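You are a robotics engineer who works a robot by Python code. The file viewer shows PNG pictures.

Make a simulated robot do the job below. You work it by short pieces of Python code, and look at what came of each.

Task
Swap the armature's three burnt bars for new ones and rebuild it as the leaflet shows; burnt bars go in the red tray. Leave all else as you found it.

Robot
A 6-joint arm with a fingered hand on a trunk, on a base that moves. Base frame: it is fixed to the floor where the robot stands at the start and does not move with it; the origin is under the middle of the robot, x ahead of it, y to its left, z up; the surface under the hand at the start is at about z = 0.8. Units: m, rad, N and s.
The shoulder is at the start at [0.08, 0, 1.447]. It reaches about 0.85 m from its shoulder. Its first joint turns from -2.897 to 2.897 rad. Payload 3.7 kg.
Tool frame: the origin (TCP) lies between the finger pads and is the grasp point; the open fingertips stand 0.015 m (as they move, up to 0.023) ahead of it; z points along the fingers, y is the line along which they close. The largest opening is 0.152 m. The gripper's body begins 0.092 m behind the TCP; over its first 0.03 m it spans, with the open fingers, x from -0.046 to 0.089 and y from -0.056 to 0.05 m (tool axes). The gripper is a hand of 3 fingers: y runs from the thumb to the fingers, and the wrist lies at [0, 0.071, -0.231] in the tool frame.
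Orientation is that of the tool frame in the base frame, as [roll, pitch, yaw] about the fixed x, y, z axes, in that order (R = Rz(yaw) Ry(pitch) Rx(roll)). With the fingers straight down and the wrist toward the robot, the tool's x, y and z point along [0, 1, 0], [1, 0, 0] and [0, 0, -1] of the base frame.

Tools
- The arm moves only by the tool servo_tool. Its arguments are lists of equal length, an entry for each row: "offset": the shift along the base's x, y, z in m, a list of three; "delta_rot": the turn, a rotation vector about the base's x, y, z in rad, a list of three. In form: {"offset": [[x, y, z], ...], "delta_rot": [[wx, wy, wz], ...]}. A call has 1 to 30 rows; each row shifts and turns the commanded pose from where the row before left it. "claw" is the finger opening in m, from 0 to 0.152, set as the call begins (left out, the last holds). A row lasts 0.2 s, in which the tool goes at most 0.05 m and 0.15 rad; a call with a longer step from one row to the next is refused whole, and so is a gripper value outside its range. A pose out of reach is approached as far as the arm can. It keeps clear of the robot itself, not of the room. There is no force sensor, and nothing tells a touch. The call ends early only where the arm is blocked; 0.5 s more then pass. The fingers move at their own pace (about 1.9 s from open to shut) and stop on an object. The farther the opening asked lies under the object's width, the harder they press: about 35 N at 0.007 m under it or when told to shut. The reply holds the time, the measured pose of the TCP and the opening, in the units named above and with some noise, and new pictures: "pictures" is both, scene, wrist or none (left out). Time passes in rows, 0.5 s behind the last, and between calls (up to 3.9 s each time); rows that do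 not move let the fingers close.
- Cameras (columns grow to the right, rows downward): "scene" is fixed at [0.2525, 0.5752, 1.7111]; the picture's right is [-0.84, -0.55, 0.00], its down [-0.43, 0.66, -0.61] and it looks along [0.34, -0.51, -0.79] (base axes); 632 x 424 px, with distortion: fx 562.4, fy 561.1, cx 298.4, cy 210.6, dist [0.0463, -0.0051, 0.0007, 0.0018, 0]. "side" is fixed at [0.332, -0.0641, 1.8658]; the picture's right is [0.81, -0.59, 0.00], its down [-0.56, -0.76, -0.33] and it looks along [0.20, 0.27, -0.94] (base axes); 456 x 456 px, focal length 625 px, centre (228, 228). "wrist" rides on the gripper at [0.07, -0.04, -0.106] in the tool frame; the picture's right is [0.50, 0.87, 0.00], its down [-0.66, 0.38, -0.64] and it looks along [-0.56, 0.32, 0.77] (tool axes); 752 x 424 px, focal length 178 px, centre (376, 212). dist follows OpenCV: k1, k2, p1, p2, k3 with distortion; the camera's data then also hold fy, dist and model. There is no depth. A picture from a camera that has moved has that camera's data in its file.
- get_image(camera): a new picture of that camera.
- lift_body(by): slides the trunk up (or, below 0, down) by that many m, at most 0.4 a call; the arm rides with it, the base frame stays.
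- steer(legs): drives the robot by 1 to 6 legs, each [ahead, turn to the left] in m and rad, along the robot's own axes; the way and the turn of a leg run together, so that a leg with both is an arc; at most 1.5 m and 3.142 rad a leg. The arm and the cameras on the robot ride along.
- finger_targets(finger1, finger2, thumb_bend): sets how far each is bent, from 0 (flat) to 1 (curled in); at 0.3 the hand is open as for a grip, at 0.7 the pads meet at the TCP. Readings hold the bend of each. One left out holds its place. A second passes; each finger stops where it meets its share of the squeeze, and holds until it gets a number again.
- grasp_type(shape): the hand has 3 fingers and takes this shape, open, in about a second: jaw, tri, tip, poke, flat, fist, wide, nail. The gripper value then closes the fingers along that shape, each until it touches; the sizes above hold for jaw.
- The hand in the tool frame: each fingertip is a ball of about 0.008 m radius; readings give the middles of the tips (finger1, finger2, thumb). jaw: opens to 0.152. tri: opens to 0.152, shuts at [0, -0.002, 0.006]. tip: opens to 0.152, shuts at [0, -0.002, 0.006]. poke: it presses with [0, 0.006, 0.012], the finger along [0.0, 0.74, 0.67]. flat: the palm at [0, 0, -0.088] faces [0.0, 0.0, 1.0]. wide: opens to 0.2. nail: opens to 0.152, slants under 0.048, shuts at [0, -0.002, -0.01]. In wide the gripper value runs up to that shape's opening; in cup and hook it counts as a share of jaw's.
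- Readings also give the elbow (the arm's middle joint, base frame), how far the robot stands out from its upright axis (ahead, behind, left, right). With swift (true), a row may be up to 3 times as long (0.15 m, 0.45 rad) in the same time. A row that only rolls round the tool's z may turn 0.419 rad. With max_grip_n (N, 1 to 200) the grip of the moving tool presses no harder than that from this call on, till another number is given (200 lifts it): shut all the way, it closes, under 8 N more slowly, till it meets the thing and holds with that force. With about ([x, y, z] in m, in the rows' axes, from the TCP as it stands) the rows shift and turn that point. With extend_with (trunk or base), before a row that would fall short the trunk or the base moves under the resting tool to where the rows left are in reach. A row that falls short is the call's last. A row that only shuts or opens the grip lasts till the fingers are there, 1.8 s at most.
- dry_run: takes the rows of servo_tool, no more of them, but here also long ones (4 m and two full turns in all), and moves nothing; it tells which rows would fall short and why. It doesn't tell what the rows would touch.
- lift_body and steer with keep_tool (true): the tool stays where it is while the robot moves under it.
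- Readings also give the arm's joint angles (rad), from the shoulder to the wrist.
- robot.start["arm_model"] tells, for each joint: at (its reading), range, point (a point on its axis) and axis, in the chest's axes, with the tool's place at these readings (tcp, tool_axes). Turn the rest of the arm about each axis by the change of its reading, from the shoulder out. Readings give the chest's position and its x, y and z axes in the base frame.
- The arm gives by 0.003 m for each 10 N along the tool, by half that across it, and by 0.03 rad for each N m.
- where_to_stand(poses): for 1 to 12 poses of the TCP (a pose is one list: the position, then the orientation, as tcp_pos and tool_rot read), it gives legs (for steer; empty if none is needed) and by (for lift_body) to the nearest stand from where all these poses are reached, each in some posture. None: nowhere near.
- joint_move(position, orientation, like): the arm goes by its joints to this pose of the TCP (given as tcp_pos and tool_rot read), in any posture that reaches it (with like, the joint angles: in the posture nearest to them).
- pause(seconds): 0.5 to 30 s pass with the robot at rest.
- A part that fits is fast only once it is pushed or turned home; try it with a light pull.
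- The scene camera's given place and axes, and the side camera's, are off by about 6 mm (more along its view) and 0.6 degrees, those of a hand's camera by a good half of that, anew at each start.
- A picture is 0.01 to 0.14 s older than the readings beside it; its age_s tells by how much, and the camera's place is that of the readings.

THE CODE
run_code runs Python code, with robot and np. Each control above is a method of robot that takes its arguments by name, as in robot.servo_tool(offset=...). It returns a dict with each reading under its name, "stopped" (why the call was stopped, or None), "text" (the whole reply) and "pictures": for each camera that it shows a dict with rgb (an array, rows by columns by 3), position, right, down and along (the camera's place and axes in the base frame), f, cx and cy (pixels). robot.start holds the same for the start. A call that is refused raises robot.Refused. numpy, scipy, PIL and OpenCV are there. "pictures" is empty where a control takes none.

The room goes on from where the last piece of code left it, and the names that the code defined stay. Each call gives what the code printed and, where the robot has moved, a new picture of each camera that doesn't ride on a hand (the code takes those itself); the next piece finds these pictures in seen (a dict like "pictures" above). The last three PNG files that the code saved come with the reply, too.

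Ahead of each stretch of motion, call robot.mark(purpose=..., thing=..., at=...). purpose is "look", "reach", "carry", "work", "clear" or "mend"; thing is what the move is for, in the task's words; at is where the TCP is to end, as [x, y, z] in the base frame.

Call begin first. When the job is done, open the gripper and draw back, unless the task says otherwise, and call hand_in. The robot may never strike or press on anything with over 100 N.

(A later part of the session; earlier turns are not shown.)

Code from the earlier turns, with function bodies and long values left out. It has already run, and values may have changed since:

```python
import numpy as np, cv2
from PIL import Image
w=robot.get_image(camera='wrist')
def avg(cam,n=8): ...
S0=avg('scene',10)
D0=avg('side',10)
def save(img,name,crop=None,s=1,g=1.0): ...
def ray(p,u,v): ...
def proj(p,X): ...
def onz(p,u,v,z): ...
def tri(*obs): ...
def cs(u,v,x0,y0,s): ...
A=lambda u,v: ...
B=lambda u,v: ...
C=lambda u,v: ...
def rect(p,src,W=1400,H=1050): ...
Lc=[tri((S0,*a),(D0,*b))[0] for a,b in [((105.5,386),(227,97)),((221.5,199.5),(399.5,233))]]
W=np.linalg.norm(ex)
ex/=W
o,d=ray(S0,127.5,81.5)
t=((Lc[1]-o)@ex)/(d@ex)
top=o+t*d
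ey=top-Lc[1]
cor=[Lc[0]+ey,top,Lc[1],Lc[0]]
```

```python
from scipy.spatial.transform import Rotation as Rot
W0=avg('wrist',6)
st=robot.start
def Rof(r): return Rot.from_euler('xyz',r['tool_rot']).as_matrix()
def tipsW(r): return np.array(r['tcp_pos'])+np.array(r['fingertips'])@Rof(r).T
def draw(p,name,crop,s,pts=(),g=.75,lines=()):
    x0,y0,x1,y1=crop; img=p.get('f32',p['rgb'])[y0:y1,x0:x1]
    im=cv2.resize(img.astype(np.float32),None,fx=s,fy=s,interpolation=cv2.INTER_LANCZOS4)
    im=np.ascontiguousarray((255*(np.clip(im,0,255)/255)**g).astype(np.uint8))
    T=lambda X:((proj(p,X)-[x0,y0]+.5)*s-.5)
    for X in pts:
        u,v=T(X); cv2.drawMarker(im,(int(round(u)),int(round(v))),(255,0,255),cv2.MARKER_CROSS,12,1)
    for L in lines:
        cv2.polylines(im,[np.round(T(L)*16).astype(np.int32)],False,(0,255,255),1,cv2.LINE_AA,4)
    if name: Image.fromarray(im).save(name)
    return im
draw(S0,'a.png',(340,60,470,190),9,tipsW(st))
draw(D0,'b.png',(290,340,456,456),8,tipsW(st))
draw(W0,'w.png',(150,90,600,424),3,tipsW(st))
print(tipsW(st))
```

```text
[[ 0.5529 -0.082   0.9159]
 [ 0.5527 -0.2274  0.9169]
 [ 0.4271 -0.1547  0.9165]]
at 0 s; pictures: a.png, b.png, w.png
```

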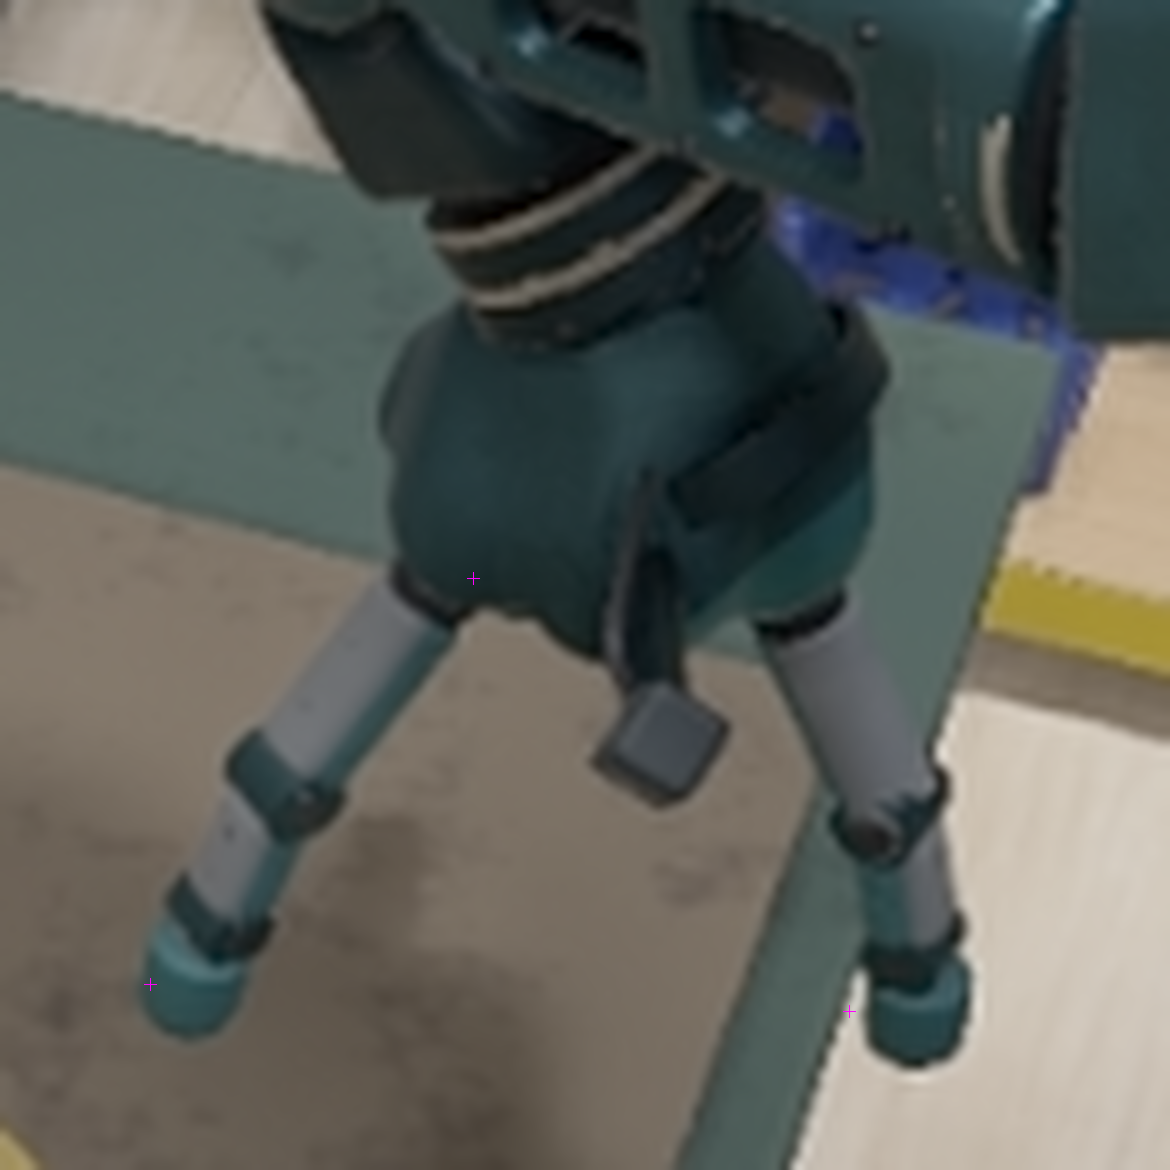

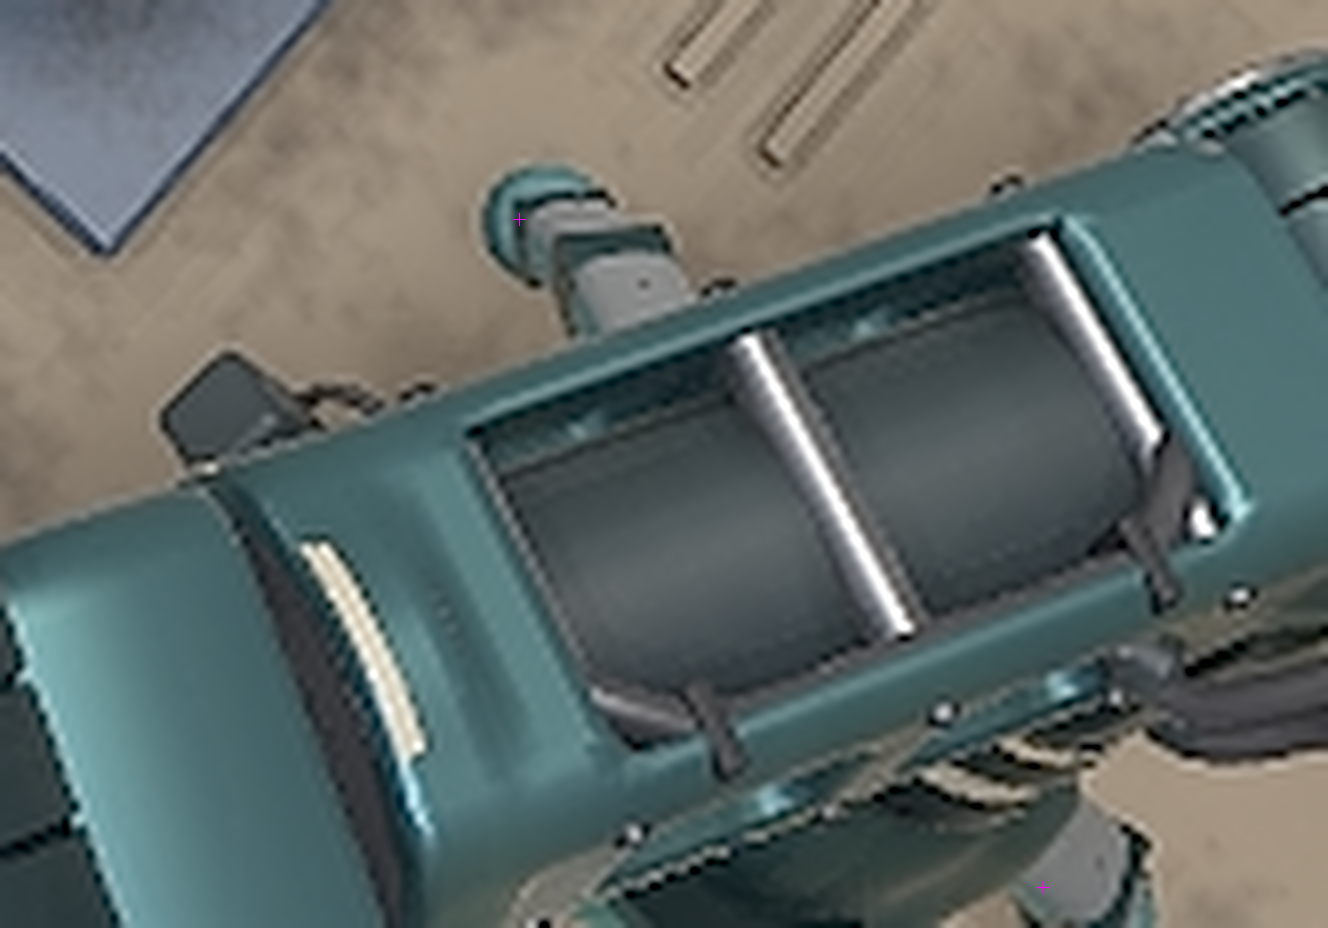

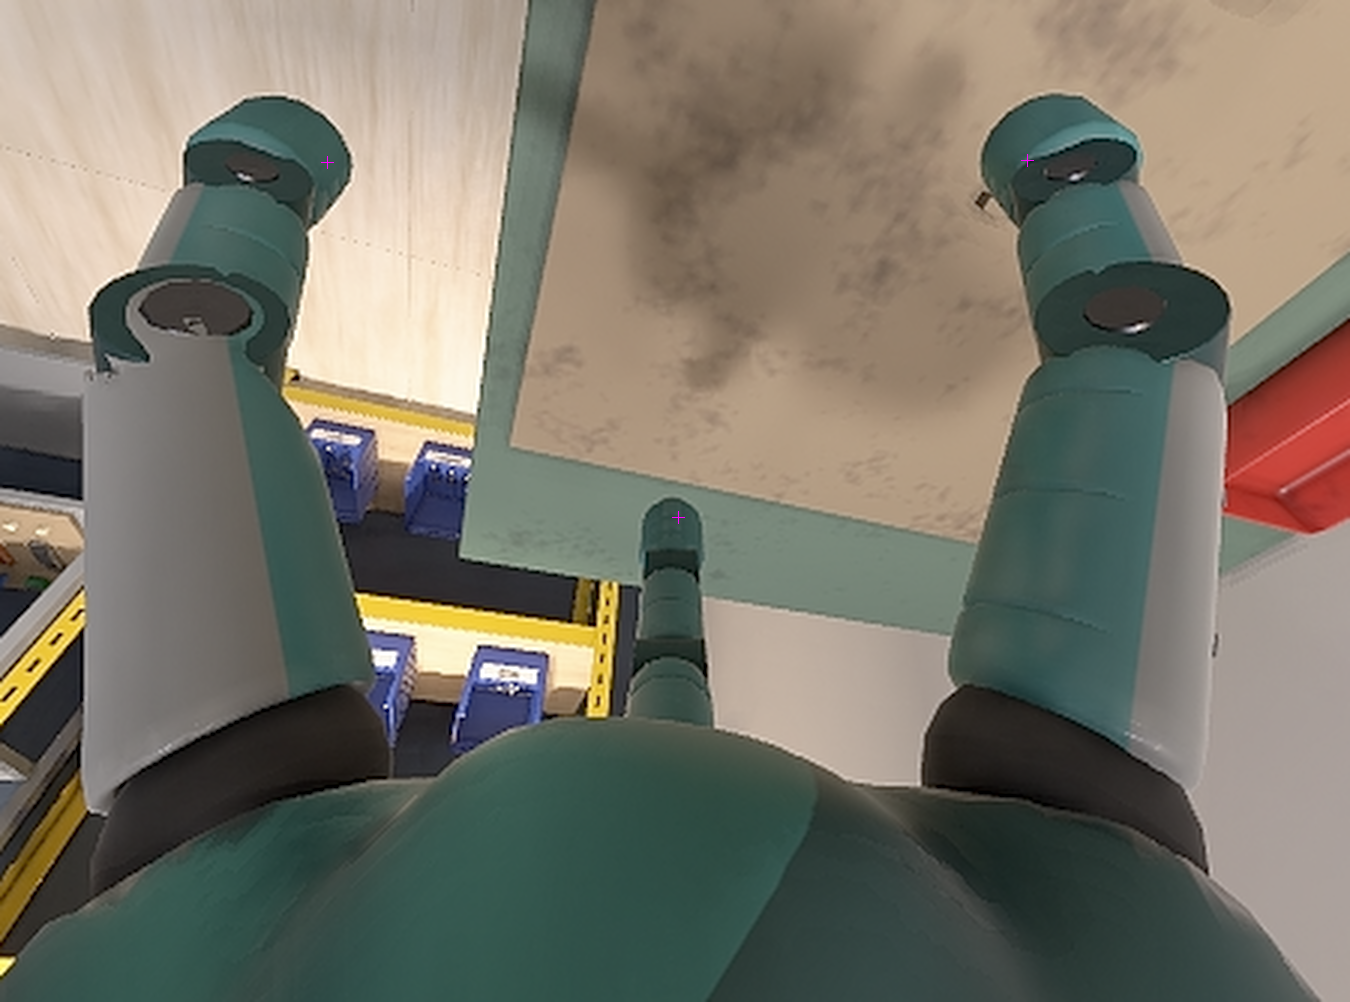

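```python
from scipy.optimize import least_squares
AM=robot.start['arm_model']
q0=np.array(AM['at']);PT=np.array(AM['point']);AX=np.array(AM['axis']);RG=np.array(AM['range'])
T0=np.array(AM['tcp']);TA=np.array(AM['tool_axes']).T
def fk(q,chest=(0,0,1.4471),pts=False):
    R=np.eye(3);t=np.zeros(3);P=[]
    for i in range(7):
        P.append(R@PT[i]+t+chest)
        if i==2: continue
        Ri=Rot.from_rotvec(AX[i]/np.linalg.norm(AX[i])*(q[i]-q0[i])).as_matrix()
        t=R@(PT[i]-Ri@PT[i])+t; R=R@Ri
    if pts: return np.array(P)
    return R@T0+t+chest,R@TA
def Rdown(psi):
    # psi: heading of tool y (thumb -> fingers) in the base plane, degrees
    a=np.radians(psi); y=np.array([np.cos(a),np.sin(a),0]); z=np.array([0,0,-1.]); return np.stack([np.cross(y,z),y,z],1)
idx=[0,1,3,4,5,6]
def ik(p,R,qi,cz=1.4471):
    def f(x):
        q=np.zeros(7);q[idx]=x;P,Q=fk(q,(0,0,cz)); return np.r_[P-p,0.3*Rot.from_matrix(Q@R.T).as_rotvec()]
    s=least_squares(f,np.clip(np.array(qi)[idx],RG[idx,0]+1e-4,RG[idx,1]-1e-4),bounds=(RG[idx,0],RG[idx,1]))
    q=np.zeros(7);q[idx]=s.x;return q,np.linalg.norm(s.fun)
print(fk(q0),Rdown(0))
for p in [(0.555,0.047,1.08),(0.555,0.047,0.95),(0.55,0.3,0.83),(0.5,-0.15,0.81)]:
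    print(p)
    for sg in (1,-1):
        q=q0.copy()
        for psi in range(0,sg*271,sg*30):
            q,e=ik(np.array(p),Rdown(psi),q); print('  ',psi,q,round(e,4))
print([onz(S0,*u,0.82) for u in [(212,102),(254,113),(226,163),(182,146)]])
print([onz(S0,*u,0.803) for u in [(294,99),(116,392)]])
print([onz(D0,*B(*u),0.81) for u in [(1012,800),(1140,642),(1097,870),(1222,713)]])
```

```text
(array([ 0.5111, -0.155 ,  0.9226]), array([[-0.0001,  1.    ,  0.0001],
       [ 1.    ,  0.0001,  0.    ],
       [ 0.    ,  0.0001, -1.    ]])) [[-0.  1.  0.]
 [ 1.  0.  0.]
 [ 0.  0. -1.]]
(0.555, 0.047, 1.08)
   0 [-0.0884  1.2809  0.      0.0349  0.0629 -2.0071  0.0993] 0.0443
   30 [-0.1457  1.2912  0.      0.0349 -0.2639 -2.0071 -0.417 ] 0.0395
   60 [-0.2088  1.2994  0.      0.0349 -0.5244 -1.9124 -0.872 ] 0.0505
   90 [-0.245   1.2907  0.      0.0349 -0.677  -1.6817 -1.286 ] 0.0751
   120 [-0.249   1.2863  0.      0.0349 -0.7021 -1.4022 -1.705 ] 0.1035
   150 [-0.2076  1.2901  0.      0.0349 -0.5416 -1.1121 -2.2285] 0.1288
   180 [-0.1183  1.2962  0.      0.0349 -0.1055 -0.9291 -2.9793] 0.1416
   210 [-0.2785  1.258   0.      0.0349 -0.2521 -0.8639 -3.002 ] 0.1888
   240 [-0.434   1.1392  0.      0.0349 -0.4982 -0.6772 -3.002 ] 0.2811
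   270 [-0.1208  1.1455  0.      0.0349 -2.5303  0.9599 -1.5847] 0.1866
   0 [-0.0884  1.2809  0.      0.0349  0.0629 -2.0071  0.0993] 0.0443
   -30 [-0.0236  1.3015  0.      0.0349  0.373  -2.0071  0.5928] 0.0397
   -60 [ 0.0285  1.296   0.      0.0349  0.5952 -1.8332  1.0315] 0.0589
   -90 [ 0.0541  1.2882  0.      0.0349  0.7031 -1.581   1.439 ] 0.0856
   -120 [ 0.0425  1.2867  0.      0.0349  0.6688 -1.2909  1.8826] 0.1138
   -150 [-0.0181  1.2928  0.      0.0349  0.4112 -1.0201  2.4813] 0.1356
   -180 [-0.0226  1.2884  0.      0.0349  0.1453 -0.9126  3.002 ] 0.1494
   -210 [ 0.1434  1.2264  0.      0.0349  0.329  -0.8157  3.002 ] 0.2217
   -240 [ 0.2707  1.0473  0.      0.0349  0.6581 -0.5098  3.002 ] 0.3161
   -270 [-0.0505  1.1185  0.      0.0349  2.554   0.9599  1.7313] 0.2075
(0.555, 0.047, 0.95)
   0 [-0.0858  1.0151  0.      0.2355  0.0591 -1.9433  0.0875] 0.0016
   30 [-0.1522  1.0929  0.      0.0484 -0.2419 -1.7986 -0.3455] 0.0
   60 [-0.2095  1.086   0.      0.0349 -0.4995 -1.6537 -0.7423] 0.0144
   90 [-0.2467  1.0676  0.      0.0349 -0.6862 -1.4343 -1.1129] 0.0374
   120 [-0.2519  1.0495  0.      0.0349 -0.7762 -1.1491 -1.4942] 0.0645
   150 [-0.2112  1.0384  0.      0.0349 -0.6882 -0.8183 -1.997 ] 0.0888
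   180 [-0.1192  1.036   0.      0.0349 -0.1587 -0.5666 -2.9116] 0.1015
   210 [-0.259   0.9862  0.      0.0349 -0.3205 -0.4675 -3.002 ] 0.1446
   240 [-0.3303  0.8144  0.      0.0349 -0.7166 -0.0997 -3.002 ] 0.2219
   270 [-0.0625  0.9785  0.      0.0349 -2.4281  0.9599 -1.8222] 0.1055
   0 [-0.0858  1.0151  0.      0.2355  0.0591 -1.9433  0.0875] 0.0016
   -30 [-0.0215  1.0949  0.      0.0349  0.3452 -1.7501  0.4976] 0.004
   -60 [ 0.0296  1.0794  0.      0.0349  0.579  -1.5799  0.884 ] 0.0223
   -90 [ 0.0562  1.0604  0.      0.0349  0.7334 -1.3342  1.2517] 0.0474
   -120 [ 0.0458  1.0442  0.      0.0349  0.7727 -1.028   1.6589] 0.0744
   -150 [-0.015   1.0367  0.      0.0349  0.5607 -0.6987  2.2718] 0.0955
   -180 [-0.0356  1.0274  0.      0.0349  0.1651 -0.5435  3.002 ] 0.1077
   -210 [ 0.1116  0.9418  0.      0.0349  0.4344 -0.3843  3.002 ] 0.1739
   -240 [-0.1877  1.0117  0.      0.0349  2.3846  0.9599  1.6047] 0.0796
   -270 [-0.1048  0.9566  0.      0.0349  2.4709  0.9599  1.9531] 0.1263
(0.55, 0.3, 0.83)
   0 [-0.5108  0.8849  0.      0.2356  0.3182 -1.5578  0.4311] 0.0982
   30 [-0.5633  0.8922  0.      0.2356  0.0255 -1.6236  0.0343] 0.1045
   60 [-0.6167  0.887   0.      0.2356 -0.271  -1.5765 -0.3653] 0.1
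   90 [-0.6601  0.8706  0.      0.2356 -0.5303 -1.4256 -0.7397] 0.0857
   120 [-0.6838  0.8467  0.      0.2356 -0.7287 -1.1917 -1.0863] 0.0646
   150 [-0.6791  0.8211  0.      0.2356 -0.8454 -0.8941 -1.4393] 0.0412
   180 [-0.6408  0.8004  0.      0.2356 -0.7924 -0.5572 -1.9146] 0.0219
   210 [-0.5744  0.7919  0.      0.2347 -0.1059 -0.3131 -3.0018] 0.0133
   240 [-0.681   0.8218  0.      0.0349 -0.4311 -0.0742 -3.002 ] 0.0932
   270 [-0.4608  0.817   0.      0.2355 -2.2883  0.8386 -1.636 ] 0.0374
   0 [-0.5108  0.8849  0.      0.2356  0.3182 -1.5578  0.4311] 0.0982
   -30 [-0.47    0.8669  0.      0.2356  0.5684 -1.3913  0.8001] 0.0825
   -60 [-0.4506  0.8423  0.      0.2356  0.7549 -1.1454  1.1442] 0.0606
   -90 [-0.4607  0.817   0.      0.2356  0.8531 -0.8389  1.5057] 0.0375
   -120 [-0.5047  0.7979  0.      0.2356  0.7446 -0.5013  2.0313] 0.0195
   -150 [-0.5427  0.851   0.      0.0893  0.1558 -0.2195  3.002 ] 0.0211
   -180 [-0.4436  0.8038  0.      0.0349  0.4979 -0.0343  3.002 ] 0.1076
   -210 [-0.6791  0.8211  0.      0.2355  2.2964  0.8938  1.7022] 0.0412
   -240 [-0.6379  0.9013  0.      0.0349  2.3679  0.9599  2.125 ] 0.0767
   -270 [-0.5722  0.8574  0.      0.0349  2.5739  0.9599  2.4338] 0.1305
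(0.5, -0.15, 0.81)
   0 [ 0.2981  0.7868  0.      0.2356 -0.19   -1.6221 -0.248 ] 0.0384
   30 [ 0.2367  0.7714  0.      0.2356 -0.458  -1.505  -0.6099] 0.0272
   60 [ 0.1941  0.7456  0.      0.2356 -0.6806 -1.301  -0.9439] 0.0082
   90 [ 0.1835  0.8005  0.      0.0349 -0.9048 -0.9446 -1.1608] 0.0122
   120 [ 0.2178  0.7713  0.      0.0349 -1.0348 -0.6062 -1.4936] 0.0337
   150 [ 0.3048  0.7543  0.      0.0349 -0.7462 -0.2192 -2.2377] 0.0465
   180 [ 0.4133  0.7576  0.      0.0349 -2.1716  0.3354 -1.2691] 0.044
   210 [ 0.4847  0.7795  0.      0.0349 -2.1344  0.7192 -1.7621] 0.0276
   240 [ 0.4739  0.7959  0.      0.0349 -2.2872  0.9599 -2.0608] 0.0185
   270 [ 0.3804  0.7604  0.      0.0349 -2.4756  0.9599 -2.335 ] 0.0805
   0 [ 0.2981  0.7868  0.      0.2356 -0.19   -1.6221 -0.248 ] 0.0384
   -30 [ 0.367   0.7889  0.      0.2356  0.1005 -1.6384  0.1311] 0.04
   -60 [ 0.4319  0.7775  0.      0.2356  0.3787 -1.5514  0.5007] 0.0316
   -90 [ 0.4816  0.7544  0.      0.2356  0.6169 -1.3728  0.8429] 0.0147
   -120 [ 0.5035  0.8104  0.      0.0349  0.8476 -1.0344  1.069 ] 0.005
   -150 [ 0.4848  0.7795  0.      0.0349  1.007  -0.7195  1.3796] 0.0276
   -180 [ 0.4134  0.7576  0.      0.0349  0.9697 -0.3358  1.8727] 0.044
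   -210 [0.3049 0.7542 0.     0.0349 2.3959 0.2188 0.9034] 0.0465
   -240 [0.2178 0.7712 0.     0.0349 2.1069 0.6059 1.6478] 0.0338
   -270 [0.1835 0.8005 0.     0.0349 2.2369 0.9443 1.9807] 0.0123
[array([ 0.9772, -0.159 ,  0.82  ]), array([ 0.8726, -0.1827,  0.82  ]), array([ 0.8307, -0.0232,  0.82  ]), array([ 0.9422, -0.0102,  0.82  ])]
[array([ 0.8329, -0.2898,  0.803 ]), array([0.6806, 0.4625, 0.803 ])]
[array([ 0.6235, -0.0806,  0.81  ]), array([ 0.6735, -0.0699,  0.81  ]), array([ 0.6291, -0.1052,  0.81  ]), array([ 0.6781, -0.0946,  0.81  ])]
at 0 s; pictures: none, as the robot has not moved
```

```python
draw(D0,'a.png',(0,180,330,456),4,g=.6)
draw(S0,'b.png',(300,180,632,424),4,g=.6)
print('table front', [onz(S0,*u,0.8) for u in [(352,420),(457,103)]],[onz(D0,*u,0.8) for u in [(46,202),(285,408)]])
print('base rim',[onz(S0,*u,0.3) for u in [(420,420),(450,380),(500,367),(560,381)]])
print(tri((S0,500,368),(D0,120,402)))
# wrist centre and link lengths
print(fk(q0,pts=True))
import itertools
WC=np.array([0,0.071,-0.231])
def ik_all(p,R,cz,base=(0,0)):
    # analytic arm + numeric wrist; returns list of solutions
    p=np.array(p,float)-[base[0],base[1],0]
    out=[]
    for seed in ([0,0.3,0,1.2,0,-1.2,0],[0,0.3,0,1.2,0.8,-1,1.7],[0,0.3,0,1.2,-0.8,-1,-1.7],[0,0.3,0,1.2,2,0.6,1.5],[0,0.3,0,1.2,-2,0.6,-1.5],[0,0.3,0,1.2,0,0.4,2.8],[0,0.3,0,1.2,0,0.4,-2.8]):
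        q,e=ik(p,R,np.array(seed,float),cz)
        if e<1e-3 and not any(np.abs(q-o).max()<.05 for o in out): out.append(q)
    return out
for cz in (1.447,1.35,1.25):
  for bx in (0,0.1):
    print('cz',cz,'bx',bx)
    for p in [(0.555,0.047,1.08),(0.555,0.047,0.95),(0.54,0.34,0.83),(0.6,-0.15,0.81),(0.88,-0.09,0.84)]:
        s=''
        for psi in range(-180,180,30):
            o=ik_all(p,Rdown(psi),cz,(bx,0)); s+=' %4d:%d'%(psi,len(o)) if o else '    -  '
        print(p,s)
```

```text
table front [array([0.3382, 0.2907, 0.8   ]), array([ 0.5009, -0.4927,  0.8   ])] [array([0.314 , 0.4785, 0.8   ]), array([ 0.4451, -0.0679,  0.8   ])]
base rim [array([0.2472, 0.0427, 0.3   ]), array([ 0.2269, -0.0904,  0.3   ]), array([ 0.1342, -0.1938,  0.3   ]), array([-0.0037, -0.2424,  0.3   ])]
(array([0.2057, 0.0959, 0.8253]), [np.float64(0.02793922723609347), np.float64(0.027939227236093486)])
[[ 0.0799  0.0001  1.5454]
 [ 0.0799  0.0001  1.4472]
 [ 0.153  -0.0225  1.3791]
 [ 0.3457 -0.0821  1.2464]
 [ 0.4161 -0.1038  1.1933]
 [ 0.5818 -0.155   1.1531]
 [ 0.5368 -0.155   1.0995]]
cz 1.447 bx 0
(0.555, 0.047, 1.08)     -   -150:1 -120:1    -      -      -      -      -      -      -    120:1  150:1
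(0.555, 0.047, 0.95)     -   -150:1 -120:1  -90:1  -60:1    -      -     30:2   60:1   90:1  120:1  150:1
(0.54, 0.34, 0.83)     -      -      -      -      -      -      -      -      -      -      -      -  
(0.6, -0.15, 0.81)     -      -      -      -      -      -      -      -      -      -      -      -  
(0.88, -0.09, 0.84)     -      -      -      -      -      -      -      -      -      -      -      -  
cz 1.447 bx 0.1
(0.555, 0.047, 1.08)     -   -150:1 -120:1    -      -      -      -      -      -      -      -    150:1
(0.555, 0.047, 0.95)  -180:1 -150:1 -120:1  -90:1    -      -      -      -      -     90:1  120:1  150:1
(0.54, 0.34, 0.83)  -180:2 -150:2 -120:2  -90:2    -      -      -      -      -      -      -      -  
(0.6, -0.15, 0.81)  -180:2 -150:1 -120:1    -      -      -      -      -      -     90:1  120:2  150:1
(0.88, -0.09, 0.84)     -      -      -      -      -      -      -      -      -      -      -      -  
cz 1.35 bx 0
(0.555, 0.047, 1.08)     -   -150:1    -      -      -      -      -      -      -      -      -    150:1
(0.555, 0.047, 0.95)     -   -150:1 -120:1  -90:1    -      -      -      -      -      -    120:1  150:1
(0.54, 0.34, 0.83)  -180:2 -150:1 -120:2  -90:2    -      -      -      -      -      -      -      -  
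(0.6, -0.15, 0.81)  -180:1 -150:1    -      -      -      -      -      -      -      -    120:1  150:1
(0.88, -0.09, 0.84)     -      -      -      -      -      -      -      -      -      -      -      -  
cz 1.35 bx 0.1
(0.555, 0.047, 1.08)     -      -      -      -      -      -      -      -      -      -      -      -  
(0.555, 0.047, 0.95)     -   -150:1 -120:1    -      -      -      -      -      -      -    120:1  150:1
(0.54, 0.34, 0.83)  -180:1 -150:1 -120:1  -90:1  -60:1  -30:1    -      -      -      -    120:1  150:1
(0.6, -0.15, 0.81)  -180:1 -150:1 -120:1  -90:1  -60:1  -30:1    0:1   30:1   60:1   90:1  120:1  150:1
(0.88, -0.09, 0.84)     -      -      -      -      -      -      -      -      -      -      -      -  
cz 1.25 bx 0
(0.555, 0.047, 1.08)     -      -      -      -      -      -      -      -      -      -      -      -  
(0.555, 0.047, 0.95)     -   -150:1 -120:1    -      -      -      -      -      -      -      -    150:1
(0.54, 0.34, 0.83)  -180:1    -   -120:1  -90:1  -60:1    -      -      -      -      -      -    150:1
(0.6, -0.15, 0.81)  -180:1 -150:1 -120:1  -90:1    -      -      -      -     60:1   90:1  120:1  150:1
(0.88, -0.09, 0.84)     -      -      -      -      -      -      -      -      -      -      -      -  
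cz 1.25 bx 0.1
(0.555, 0.047, 1.08)     -      -      -      -      -      -      -      -      -      -      -      -  
(0.555, 0.047, 0.95)     -      -      -      -      -      -      -      -      -      -      -      -  
(0.54, 0.34, 0.83)  -180:1 -150:1 -120:1  -90:1  -60:1    -      -      -      -      -      -    150:1
(0.6, -0.15, 0.81)  -180:1 -150:1 -120:1    -      -      -      -      -      -     90:1  120:1  150:1
(0.88, -0.09, 0.84)     -      -      -      -      -      -      -      -      -      -      -      -
at 0 s; pictures: a.png, b.png
```

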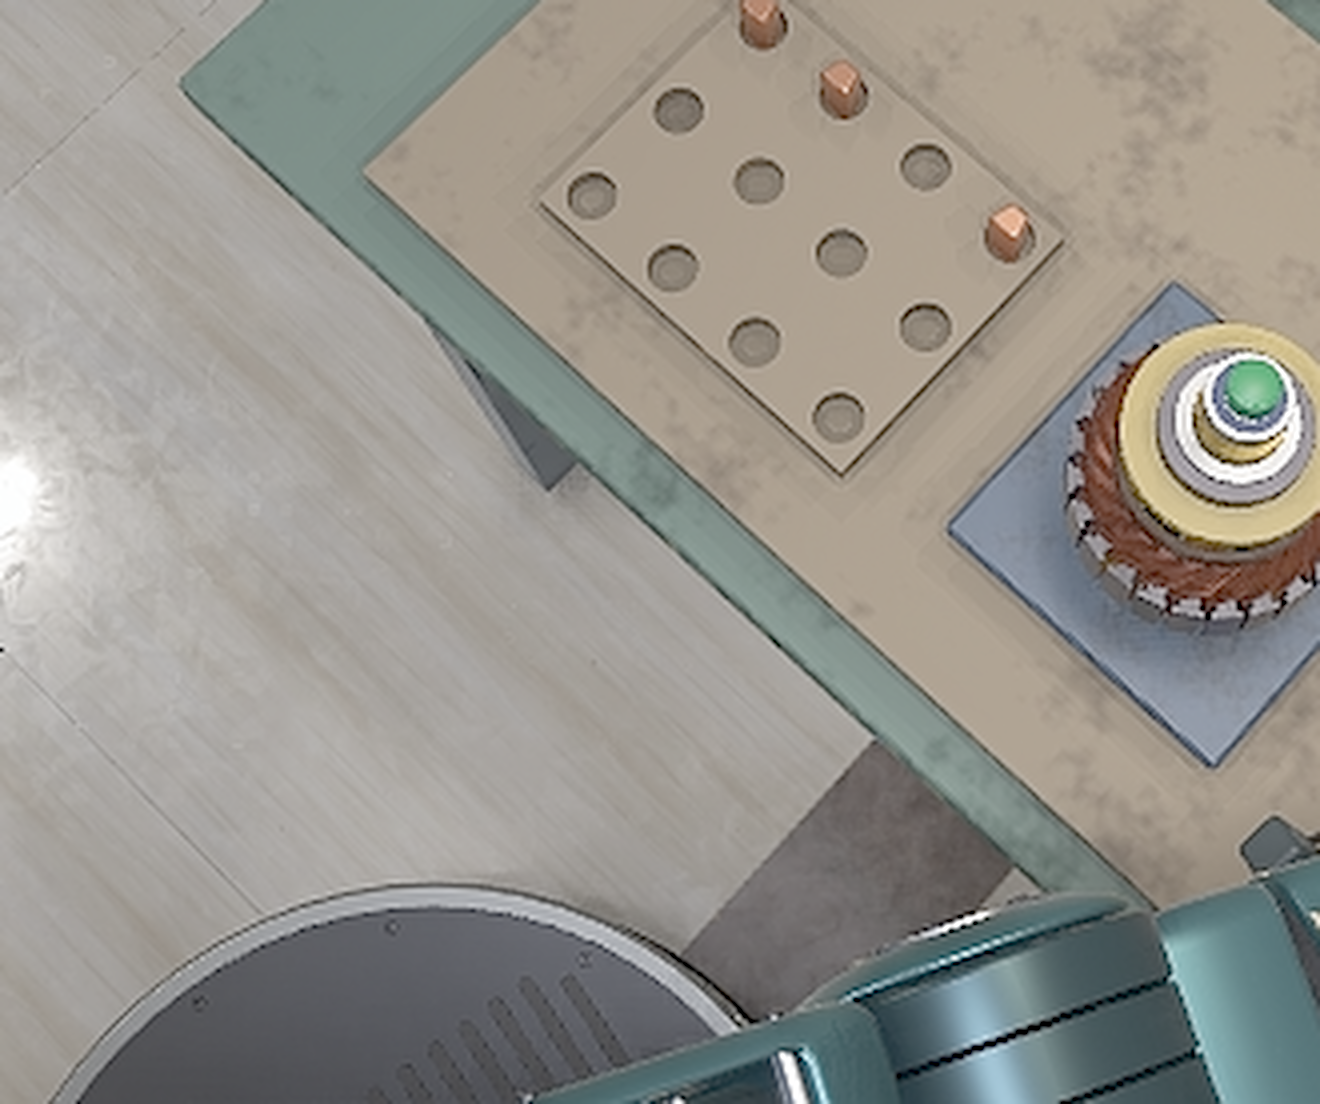

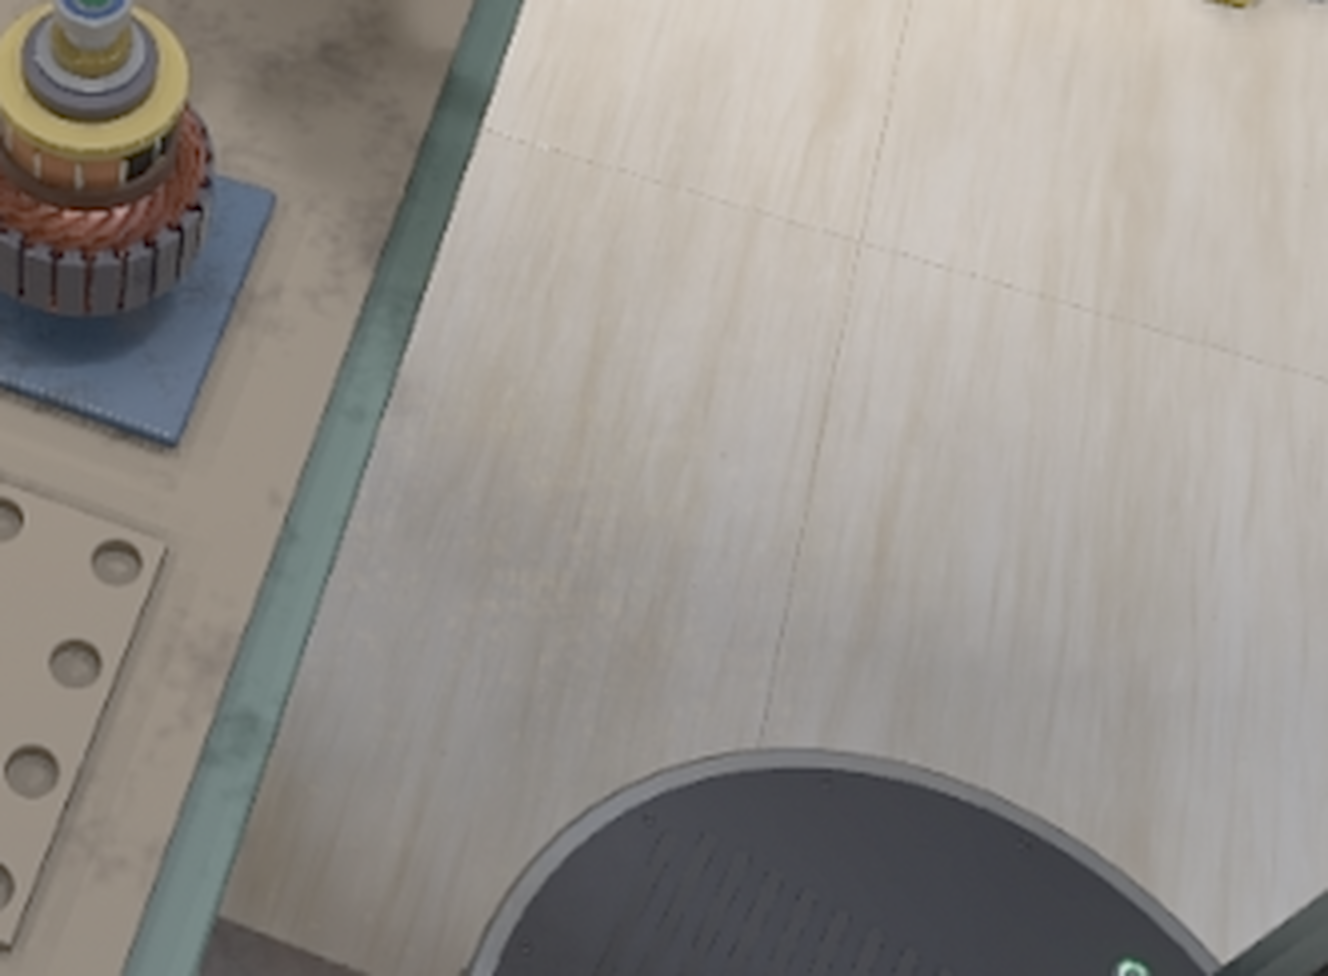

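```python
AXn=np.array([a/np.linalg.norm(a) if np.linalg.norm(a)>0 else a for a in AX])
Pz=fk(np.zeros(7),(0,0,0),pts=True); Tz,Rz=fk(np.zeros(7),(0,0,0)); print(Pz,Tz,Rz)
def axes_at(q):
    R=np.eye(3);o=[]
    for i in range(7):
        o.append(R@AXn[i])
        if i!=2: R=R@Rot.from_rotvec(AXn[i]*(q[i]-q0[i])).as_matrix()
    return np.array(o)
Az=axes_at(np.zeros(7)); print(Az)
WC=TA.T@(PT[5]-T0); print(WC)
```

```text
[[ 0.0799  0.0001  0.0983]
 [ 0.0799  0.0001  0.0001]
 [ 0.0799  0.0001 -0.1023]
 [ 0.115   0.0001 -0.3412]
 [ 0.0799  0.0001 -0.425 ]
 [ 0.0799  0.0001 -0.603 ]
 [ 0.0799  0.0001 -0.673 ]] [ 0.174   0.0002 -0.825 ] [[-0.0001  0.7659  0.643 ]
 [ 1.     -0.      0.0002]
 [ 0.0001  0.643  -0.7659]]
[[ 0.     -0.0001 -1.    ]
 [-0.0001 -1.      0.    ]
 [ 0.      0.      0.    ]
 [-0.0001 -1.      0.    ]
 [ 0.0001  0.0001 -1.    ]
 [-0.0001 -1.     -0.    ]
 [ 0.0003  0.0001 -1.    ]]
[-0.      0.0707 -0.2305]
at 0 s; pictures: none, as the robot has not moved
```

```python
def Rzz(a): c,s=np.cos(a),np.sin(a); return np.array([[c,-s,0],[s,c,0],[0,0,1]])
def Ryy(a): c,s=np.cos(a),np.sin(a); return np.array([[c,0,s],[0,1,0],[-s,0,c]])
U=np.array([0.0351,-0.3413]);F=np.array([-0.0351,-0.2618]);L1=np.linalg.norm(U);L2=np.linalg.norm(F)
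aU=np.arctan2(U[0],-U[1]);aF=np.arctan2(F[0],-F[1])
def wrap(a): return (a+np.pi)%(2*np.pi)-np.pi
def aik(p,R,cz,base=(0,0,0)):
    Rb=Rzz(base[2]); p=Rb.T@(np.array(p,float)-[base[0],base[1],0]);R=Rb.T@R
    w=p+R@WC-[0.0799,0,cz]; q1=-np.arctan2(w[1],w[0]); r=np.hypot(w[0],w[1]);D=np.hypot(r,w[2])
    c=(D*D-L1*L1-L2*L2)/(2*L1*L2)
    if abs(c)>1: return []
    e=np.arccos(c); q4=e+aU-aF; q2=np.arctan2(r,-w[2])-np.arctan2(L2*np.sin(e),L1+L2*np.cos(e))-aU
    M=(Rzz(-q1)@Ryy(-q2-q4)).T@R@Rz.T   # = Rz(-q5)Ry(-q6)Rz(-q7)
    b=np.arccos(np.clip(M[2,2],-1,1));a=np.arctan2(M[1,2],M[0,2]);g=np.arctan2(M[2,1],-M[2,0])
    out=[]
    for (a_,b_,g_) in ((a,b,g),(a+np.pi,-b,g+np.pi)):
        q=np.array([q1,q2,0,q4,wrap(-a_),-b_,wrap(-g_)])
        m=min((q-RG[:,0])[idx].min(),(RG[:,1]-q)[idx].min(),e)
        out.append((m,q))
    return out
print(aik(st['tcp_pos'],Rof(st),1.4471))
def rmap(P,cz,bx,by=0,psis=range(-180,180,15)):
    print('cz',cz,'base',bx,by); print(' '*24+''.join('%5d'%p for p in psis))
    for p in P:
        s=''
        for psi in psis:
            o=aik(p,Rdown(psi),cz,(bx,by,0))
            s+=(' %4.2f'%o[0][0] if o[0][0]>0 else ('    f' if o[1][0]>0 else '    .')) if o else '    -'
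        print('%-24s'%(p,)+s)
P=[(0.555,0.047,1.07),(0.555,0.047,0.95),(0.54,0.34,0.83),(0.567,0.19,0.83),(0.65,-0.09,0.81),(0.52,-0.12,0.81)]
for bx in (0,0.08,0.15):
  for cz in (1.479,1.40,1.32,1.24): rmap(P,cz,bx)
```

```text
.    . 0.08 0.20 0.29 0.20
(0.555, 0.047, 0.95)     0.01 0.04 0.36 0.65 0.54 0.39 0.24 0.10    .    .    .    .    .    .    .    .    .    . 0.12 0.26 0.41 0.55 0.62 0.33
(0.54, 0.34, 0.83)          -    -    - 0.05    -    -    -    -    -    -    -    -    -    -    -    -    -    -    -    -    -    -    -    -
(0.567, 0.19, 0.83)      0.66 0.21 0.03 0.52 0.67 0.56 0.39    -    -    -    -    -    -    -    -    -    -    -    -    -    - 0.31 0.51 0.64
(0.65, -0.09, 0.81)         -    -    -    -    -    -    -    -    -    -    -    -    -    -    -    -    -    -    -    -    -    -    -    -
(0.52, -0.12, 0.81)      0.48 0.88 0.86 0.77 0.66 0.52 0.34    -    -    -    -    -    -    -    - 0.19 0.43 0.59 0.71 0.82 0.89 0.71 0.27    .
cz 1.4 base 0.08 0
                         -180 -165 -150 -135 -120 -105  -90  -75  -60  -45  -30  -15    0   15   30   45   60   75   90  105  120  135  150  165
(0.555, 0.047, 1.07)        .    . 0.09 0.04    .    .    .    .    .    .    .    .    .    .    .    .    .    .    .    .    .    . 0.05 0.09
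(0.555, 0.047, 0.95)        . 0.01 0.27 0.42 0.30 0.17 0.04    .    .    .    .    .    .    .    .    .    .    .    . 0.05 0.19 0.32 0.43 0.25
(0.54, 0.34, 0.83)       0.70 0.56 0.18    . 0.35 0.70 0.65 0.49 0.19    -    -    -    -    -    -    -    -    -    -    -    -    - 0.35 0.56
(0.567, 0.19, 0.83)      0.47 0.11    . 0.35 0.68 0.77 0.62 0.49 0.37 0.28 0.23    -    -    -    -    -    - 0.24 0.26 0.34 0.45 0.58 0.72 0.78
(0.65, -0.09, 0.81)      0.16 0.56 0.68 0.54 0.33    -    -    -    -    -    -    -    -    -    -    -    -    -    - 0.43 0.60 0.71 0.41    .
(0.52, -0.12, 0.81)      0.34 0.67 0.76 0.60 0.44 0.30 0.18 0.07    .    .    .    .    .    . 0.03 0.12 0.23 0.36 0.51 0.67 0.83 0.52 0.16    .
cz 1.32 base 0.08 0
                         -180 -165 -150 -135 -120 -105  -90  -75  -60  -45  -30  -15    0   15   30   45   60   75   90  105  120  135  150  165
(0.555, 0.047, 1.07)        .    .    .    .    .    .    .    .    .    .    .    .    .    .    .    .    .    .    .    .    .    .    .    .
(0.555, 0.047, 0.95)        .    . 0.18 0.16 0.08    .    .    .    .    .    .    .    .    .    .    .    .    .    .    .    . 0.09 0.17 0.16
(0.54, 0.34, 0.83)       0.70 0.42 0.11    . 0.25 0.55 0.65 0.53 0.41 0.30 0.23    -    -    -    -    -    -    -    - 0.20 0.26 0.35 0.46 0.58
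(0.567, 0.19, 0.83)      0.36 0.06    . 0.26 0.54 0.52 0.39 0.25 0.12    .    .    .    .    .    .    .    .    .    . 0.08 0.21 0.34 0.48 0.60
(0.65, -0.09, 0.81)      0.09 0.41 0.70 0.63 0.50 0.38 0.29 0.24    -    -    -    -    -    -    -    - 0.25 0.32 0.42 0.55 0.67 0.59 0.29    .
(0.52, -0.12, 0.81)      0.24 0.53 0.51 0.36 0.21 0.07    .    .    .    .    .    .    .    .    .    .    . 0.13 0.28 0.43 0.57 0.40 0.10    .
cz 1.24 base 0.08 0
                         -180 -165 -150 -135 -120 -105  -90  -75  -60  -45  -30  -15    0   15   30   45   60   75   90  105  120  135  150  165
(0.555, 0.047, 1.07)        .    .    .    .    .    .    .    .    .    .    .    .    .    .    .    .    .    .    .    .    .    .    .    .
(0.555, 0.047, 0.95)        .    .    .    .    .    .    .    .    .    .    .    .    .    .    .    .    .    .    .    .    .    .    .    .
(0.54, 0.34, 0.83)       0.46 0.33 0.07    . 0.18 0.43 0.42 0.31 0.20 0.08    .    .    .    .    .    -    .    .    .    . 0.02 0.13 0.25 0.36
(0.567, 0.19, 0.83)      0.27 0.03    . 0.19 0.39 0.29 0.18 0.05    .    .    .    .    .    .    .    .    .    .    .    . 0.01 0.14 0.25 0.36
(0.65, -0.09, 0.81)      0.05 0.32 0.50 0.40 0.28 0.16 0.04    .    .    .    .    .    .    .    .    .    . 0.08 0.21 0.33 0.44 0.47 0.22    .
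(0.52, -0.12, 0.81)      0.17 0.36 0.26 0.14 0.01    .    .    .    .    .    .    .    .    .    .    .    .    . 0.07 0.20 0.31 0.30 0.05    .
cz 1.479 base 0.15 0
                         -180 -165 -150 -135 -120 -105  -90  -75  -60  -45  -30  -15    0   15   30   45   60   75   90  105  120  135  150  165
(0.555, 0.047, 1.07)        .    . 0.20 0.22 0.11    .    .    .    .    .    .    .    .    .    .    .    .    .    .    .    . 0.10 0.21 0.22
(0.555, 0.047, 0.95)     0.05 0.02 0.34 0.63 0.49 0.33 0.18 0.03    .    .    .    .    .    .    .    .    .    . 0.01 0.16 0.32 0.48 0.63 0.37
(0.54, 0.34, 0.83)       0.48 0.60 0.46    . 0.29 0.63 0.53 0.36    -    -    -    -    -    -    -    -    -    -    -    -    -    -    - 0.27
(0.567, 0.19, 0.83)      0.72 0.32    . 0.35 0.75 0.96 0.83 0.68 0.55 0.45 0.35    -    -    -    -    -    - 0.08 0.37 0.46 0.56 0.69 0.84 0.96
(0.65, -0.09, 0.81)      0.31 0.69 0.60 0.47 0.25    -    -    -    -    -    -    -    -    -    -    -    -    -    - 0.40 0.56 0.66 0.50    .
(0.52, -0.12, 0.81)      0.61 0.97 0.91 0.74 0.58 0.44 0.33 0.25 0.19 0.15 0.14 0.14 0.15 0.19 0.25 0.33 0.44 0.58 0.74 0.91 0.97 0.61 0.13 0.13
cz 1.4 base 0.15 0
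                         -180 -165 -150 -135 -120 -105  -90  -75  -60  -45  -30  -15    0   15   30   45   60   75   90  105  120  135  150  165
(0.555, 0.047, 1.07)        .    .    .    .    .    .    .    .    .    .    .    .    .    .    .    .    .    .    .    .    .    .    .    .
(0.555, 0.047, 0.95)     0.01    . 0.25 0.37 0.24 0.11    .    .    .    .    .    .    .    .    .    .    .    .    .    . 0.09 0.23 0.36 0.27
(0.54, 0.34, 0.83)       0.81 0.64 0.30    . 0.17 0.53 0.83 0.72 0.58 0.46 0.36 0.27    -    -    -    -    -    -    - 0.13 0.34 0.42 0.54 0.67
(0.567, 0.19, 0.83)      0.55 0.22    . 0.24 0.57 0.73 0.58 0.42 0.28 0.15 0.04    .    .    .    .    .    .    . 0.04 0.16 0.29 0.43 0.59 0.74
(0.65, -0.09, 0.81)      0.18 0.54 0.85 0.73 0.59 0.45 0.34 0.26 0.23    -    -    -    -    - 0.23 0.24 0.31 0.41 0.53 0.67 0.82 0.67 0.33    .
(0.52, -0.12, 0.81)      0.45 0.77 0.66 0.49 0.33 0.18 0.05    .    .    .    .    .    .    .    . 0.05 0.18 0.33 0.49 0.66 0.77 0.45 0.07 0.07
cz 1.32 base 0.15 0
                         -180 -165 -150 -135 -120 -105  -90  -75  -60  -45  -30  -15    0   15   30   45   60   75   90  105  120  135  150  165
(0.555, 0.047, 1.07)        .    .    .    .    .    .    .    .    .    .    .    .    .    .    .    .    .    .    .    .    .    .    .    .
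(0.555, 0.047, 0.95)        .    . 0.14 0.07    .    .    .    .    .    .    .    .    .    .    .    .    .    .    .    .    .    . 0.07 0.13
(0.54, 0.34, 0.83)       0.56 0.50 0.22    . 0.11 0.41 0.60 0.47 0.34 0.21 0.08    .    .    .    .    .    .    .    .    . 0.04 0.16 0.29 0.43
(0.567, 0.19, 0.83)      0.43 0.15    . 0.17 0.45 0.48 0.34 0.20 0.05    .    .    .    .    .    .    .    .    .    .    . 0.06 0.21 0.35 0.49
(0.65, -0.09, 0.81)      0.12 0.42 0.62 0.49 0.35 0.21 0.07    .    .    .    .    .    .    .    .    . 0.03 0.15 0.29 0.43 0.57 0.53 0.24    .
(0.52, -0.12, 0.81)      0.34 0.53 0.42 0.26 0.10    .    .    .    .    .    .    .    .    .    .    .    . 0.10 0.26 0.42 0.53 0.34 0.03 0.02
cz 1.24 base 0.15 0
                         -180 -165 -150 -135 -120 -105  -90  -75  -60  -45  -30  -15    0   15   30   45   60   75   90  105  120  135  150  165
(0.555, 0.047, 1.07)        .    .    .    .    .    .    .    .    .    .    .    .    .    .    .    .    .    .    .    .    .    .    .    .
(0.555, 0.047, 0.95)        .    .    .    .    .    .    .    .    .    .    .    .    .    .    .    .    .    .    .    .    .    .    .    .
(0.54, 0.34, 0.83)       0.33 0.39 0.15    . 0.07 0.31 0.36 0.26 0.14 0.01    .    .    .    .    .    .    .    .    .    .    .    . 0.09 0.22
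(0.567, 0.19, 0.83)      0.32 0.09    . 0.11 0.32 0.23 0.12    .    .    .    .    .    .    .    .    .    .    .    .    .    . 0.00 0.13 0.24
(0.65, -0.09, 0.81)      0.07 0.32 0.37 0.26 0.13 0.00    .    .    .    .    .    .    .    .    .    .    .    . 0.08 0.21 0.33 0.41 0.17    .
(0.52, -0.12, 0.81)      0.24 0.28 0.16 0.03    .    .    .    .    .    .    .    .    .    .    .    .    .    . 0.03 0.16 0.28 0.24    .    .
at 0 s; pictures: none, as the robot has not moved
```

```python
def tilt(R,dir_deg,t):
    # lean the fingers by t deg toward heading dir_deg
    a=np.radians(dir_deg); ax=np.array([np.sin(a),-np.cos(a),0]); return Rot.from_rotvec(ax*np.radians(t)).as_matrix()@R
def eul(R): return Rot.from_matrix(R).as_euler('xyz')
print(tilt(Rdown(0),0,30)[:,2])
for bx in (0.12,0.16,0.2,0.24):
    rmap([(0.555,0.047,1.08),(0.555,0.047,0.95),(0.54,0.34,0.83),(0.65,-0.09,0.81),(0.52,-0.12,0.81)],1.479,bx,psis=range(-165,-80,15))
    for cz in (1.479,1.4,1.32,1.24):
        print('   tray cz',cz,[ (t,(lambda o: round(o[0][0],2) if o else None)(aik((0.88,-0.08,0.835),tilt(Rdown(-130),0,t),cz,(bx,0,0)))) for t in (0,15,30,45)])
for P in ([[0.88,-0.08,0.835,*eul(Rdown(-135))]],[[0.88,-0.08,0.835,*eul(tilt(Rdown(-135),0,30))],[0.555,0.047,1.07,*eul(Rdown(-135))]]):
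    try: print(robot.where_to_stand(poses=[list(map(float,p)) for p in P])['text'])
    except Exception as e: print(e)
```

```text
[ 0.5    0.    -0.866]
cz 1.479 base 0.12 0
                         -165 -150 -135 -120 -105  -90
(0.555, 0.047, 1.08)        . 0.19 0.21 0.11    .    .
(0.555, 0.047, 0.95)     0.03 0.35 0.64 0.51 0.35 0.20
(0.54, 0.34, 0.83)       0.43 0.42    . 0.42 0.43 0.25
(0.65, -0.09, 0.81)      0.46 0.33    -    -    -    -
(0.52, -0.12, 0.81)      0.92 0.95 0.79 0.63 0.50 0.40
   tray cz 1.479 [(0, None), (15, None), (30, None), (45, None)]
   tray cz 1.4 [(0, None), (15, None), (30, None), (45, None)]
   tray cz 1.32 [(0, None), (15, None), (30, None), (45, None)]
   tray cz 1.24 [(0, None), (15, None), (30, np.float64(0.5)), (45, np.float64(0.68))]
cz 1.479 base 0.16 0
                         -165 -150 -135 -120 -105  -90
(0.555, 0.047, 1.08)        . 0.18 0.17 0.07    .    .
(0.555, 0.047, 0.95)     0.01 0.34 0.60 0.49 0.33 0.17
(0.54, 0.34, 0.83)       0.64 0.48    . 0.26 0.68 0.59
(0.65, -0.09, 0.81)      0.74 0.67 0.55 0.38    -    -
(0.52, -0.12, 0.81)      0.99 0.89 0.72 0.56 0.43 0.31
   tray cz 1.479 [(0, None), (15, None), (30, None), (45, None)]
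   tray cz 1.4 [(0, None), (15, None), (30, None), (45, None)]
   tray cz 1.32 [(0, None), (15, None), (30, np.float64(0.48)), (45, np.float64(0.56))]
   tray cz 1.24 [(0, None), (15, np.float64(0.53)), (30, np.float64(0.86)), (45, np.float64(0.96))]
cz 1.479 base 0.2 0
                         -165 -150 -135 -120 -105  -90
(0.555, 0.047, 1.08)        . 0.08 0.12 0.05    .    .
(0.555, 0.047, 0.95)        . 0.34 0.49 0.48 0.32 0.15
(0.54, 0.34, 0.83)       0.79 0.57 0.12 0.11 0.57 0.79
(0.65, -0.09, 0.81)      0.76 0.88 0.80 0.69 0.56 0.39
(0.52, -0.12, 0.81)      0.98 0.83 0.65 0.49 0.36 0.25
   tray cz 1.479 [(0, None), (15, None), (30, None), (45, None)]
   tray cz 1.4 [(0, None), (15, None), (30, np.float64(0.14)), (45, None)]
   tray cz 1.32 [(0, None), (15, np.float64(0.57)), (30, np.float64(0.82)), (45, np.float64(0.85))]
   tray cz 1.24 [(0, np.float64(0.38)), (15, np.float64(0.7)), (30, np.float64(0.85)), (45, np.float64(1.03))]
cz 1.479 base 0.24 0
                         -165 -150 -135 -120 -105  -90
(0.555, 0.047, 1.08)        .    .    . 0.03    .    .
(0.555, 0.047, 0.95)        . 0.34 0.40 0.43 0.32 0.14
(0.54, 0.34, 0.83)       0.89 0.67 0.25    . 0.43 0.81
(0.65, -0.09, 0.81)      0.80 1.02 0.84 0.68 0.55 0.43
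(0.52, -0.12, 0.81)      0.89 0.75 0.58 0.43 0.29 0.19
   tray cz 1.479 [(0, None), (15, None), (30, None), (45, None)]
   tray cz 1.4 [(0, None), (15, np.float64(0.44)), (30, np.float64(0.64)), (45, np.float64(0.57))]
   tray cz 1.32 [(0, np.float64(0.49)), (15, np.float64(0.8)), (30, np.float64(0.95)), (45, np.float64(1.06))]
   tray cz 1.24 [(0, np.float64(0.5)), (15, np.float64(0.59)), (30, np.float64(0.77)), (45, np.float64(0.97))]
legs: [[0.0, -0.197], [0.3824, 0.0], [0.0, 0.197]]
by: -0.1
legs: None
by: None
at 0 s; pictures: scene, side
```

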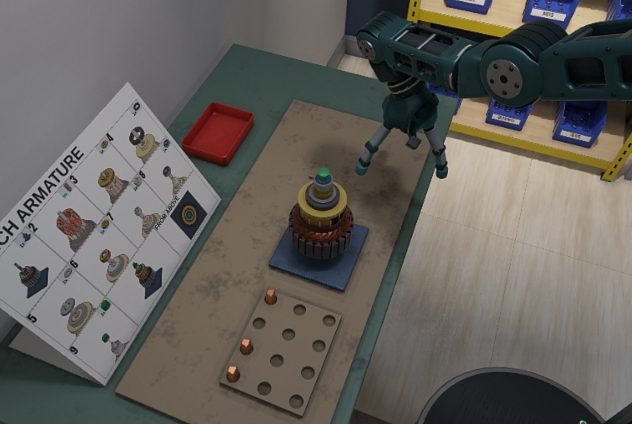

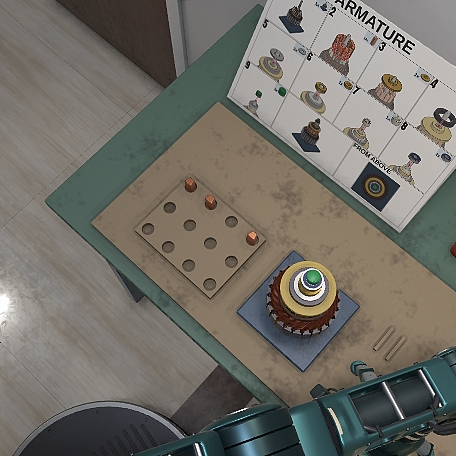

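```python
for i in range(4):
    r=robot.get_image(camera='wrist'); p=r['pictures']['wrist']; print(r['text'],r['taken'],p['position'],p['right'],p['along'])
def path_rows(poses,p0,R0,vmax=0.045,wmax=0.13):
    # poses: list of (p,R[,step]); straight legs
    off=[];rot=[];p=np.array(p0,float);R=R0
    for P in poses:
        p1=np.array(P[0],float);R1=P[1] if P[1] is not None else R; s=P[2] if len(P)>2 else vmax
        w=Rot.from_matrix(R1@R.T).as_rotvec()
        n=max(1,int(np.ceil(max(np.linalg.norm(p1-p)/s,np.linalg.norm(w)/wmax)-1e-9)))
        off+=[((p1-p)/n).tolist()]*n; rot+=[(w/n).tolist()]*n; p=p1;R=R1
    return off,rot
def margins(off,rot,p0,R0,cz,bx):
    p=np.array(p0,float);R=R0;o=[]
    for a,w in zip(off,rot):
        p=p+a;R=Rot.from_rotvec(w).as_matrix()@R; s=aik(p,R,cz,(bx,0,0)); o.append(round(float(s[0][0]),2) if s else None)
    return o
p0=np.array([0.671,-0.155,0.9546])
for via in ([((0.555,-0.03,1.075),Rdown(-135))],[((0.66,-0.13,0.95),Rdown(-70)),((0.61,-0.09,1.03),Rdown(-115)),((0.57,-0.02,1.075),Rdown(-135))],[((0.64,-0.14,0.93),Rdown(-60)),((0.61,-0.11,0.99),Rdown(-105)),((0.58,-0.05,1.07),Rdown(-135))]):
    off,rot=path_rows(via,p0,Rdown(0)); print(margins(off,rot,p0,Rdown(0),1.479,0.16))
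```

```text
taken  [ 0.4707 -0.0846  1.0287] [0.8664 0.4995 0.0009] [ 0.3226 -0.5583 -0.7644]
taken  [ 0.4707 -0.0846  1.0287] [0.8664 0.4995 0.0009] [ 0.3226 -0.5583 -0.7644]
taken  [ 0.4707 -0.0846  1.0287] [0.8664 0.4995 0.0009] [ 0.3226 -0.5583 -0.7644]
taken  [ 0.4707 -0.0846  1.0287] [0.8664 0.4995 0.0009] [ 0.3226 -0.5583 -0.7644]
[-0.12, -0.2, -0.27, -0.32, -0.36, -0.38, -0.38, -0.37, -0.35, -0.31, -0.27, -0.23, -0.18, -0.13, -0.08, -0.03, 0.02, 0.06, 0.09]
[-0.02, -0.03, -0.05, -0.06, -0.07, -0.08, -0.07, -0.06, -0.04, -0.01, -0.04, -0.04, -0.03, -0.02, 0.0, 0.03, 0.05, 0.08, 0.11, 0.12]
[-0.02, -0.04, -0.05, -0.07, -0.08, -0.08, -0.07, -0.06, -0.04, -0.06, -0.07, -0.06, -0.05, -0.02, 0.01, 0.04, 0.06, 0.08, 0.1, 0.11, 0.12]
at 0 s; pictures: none, as the robot has not moved
```

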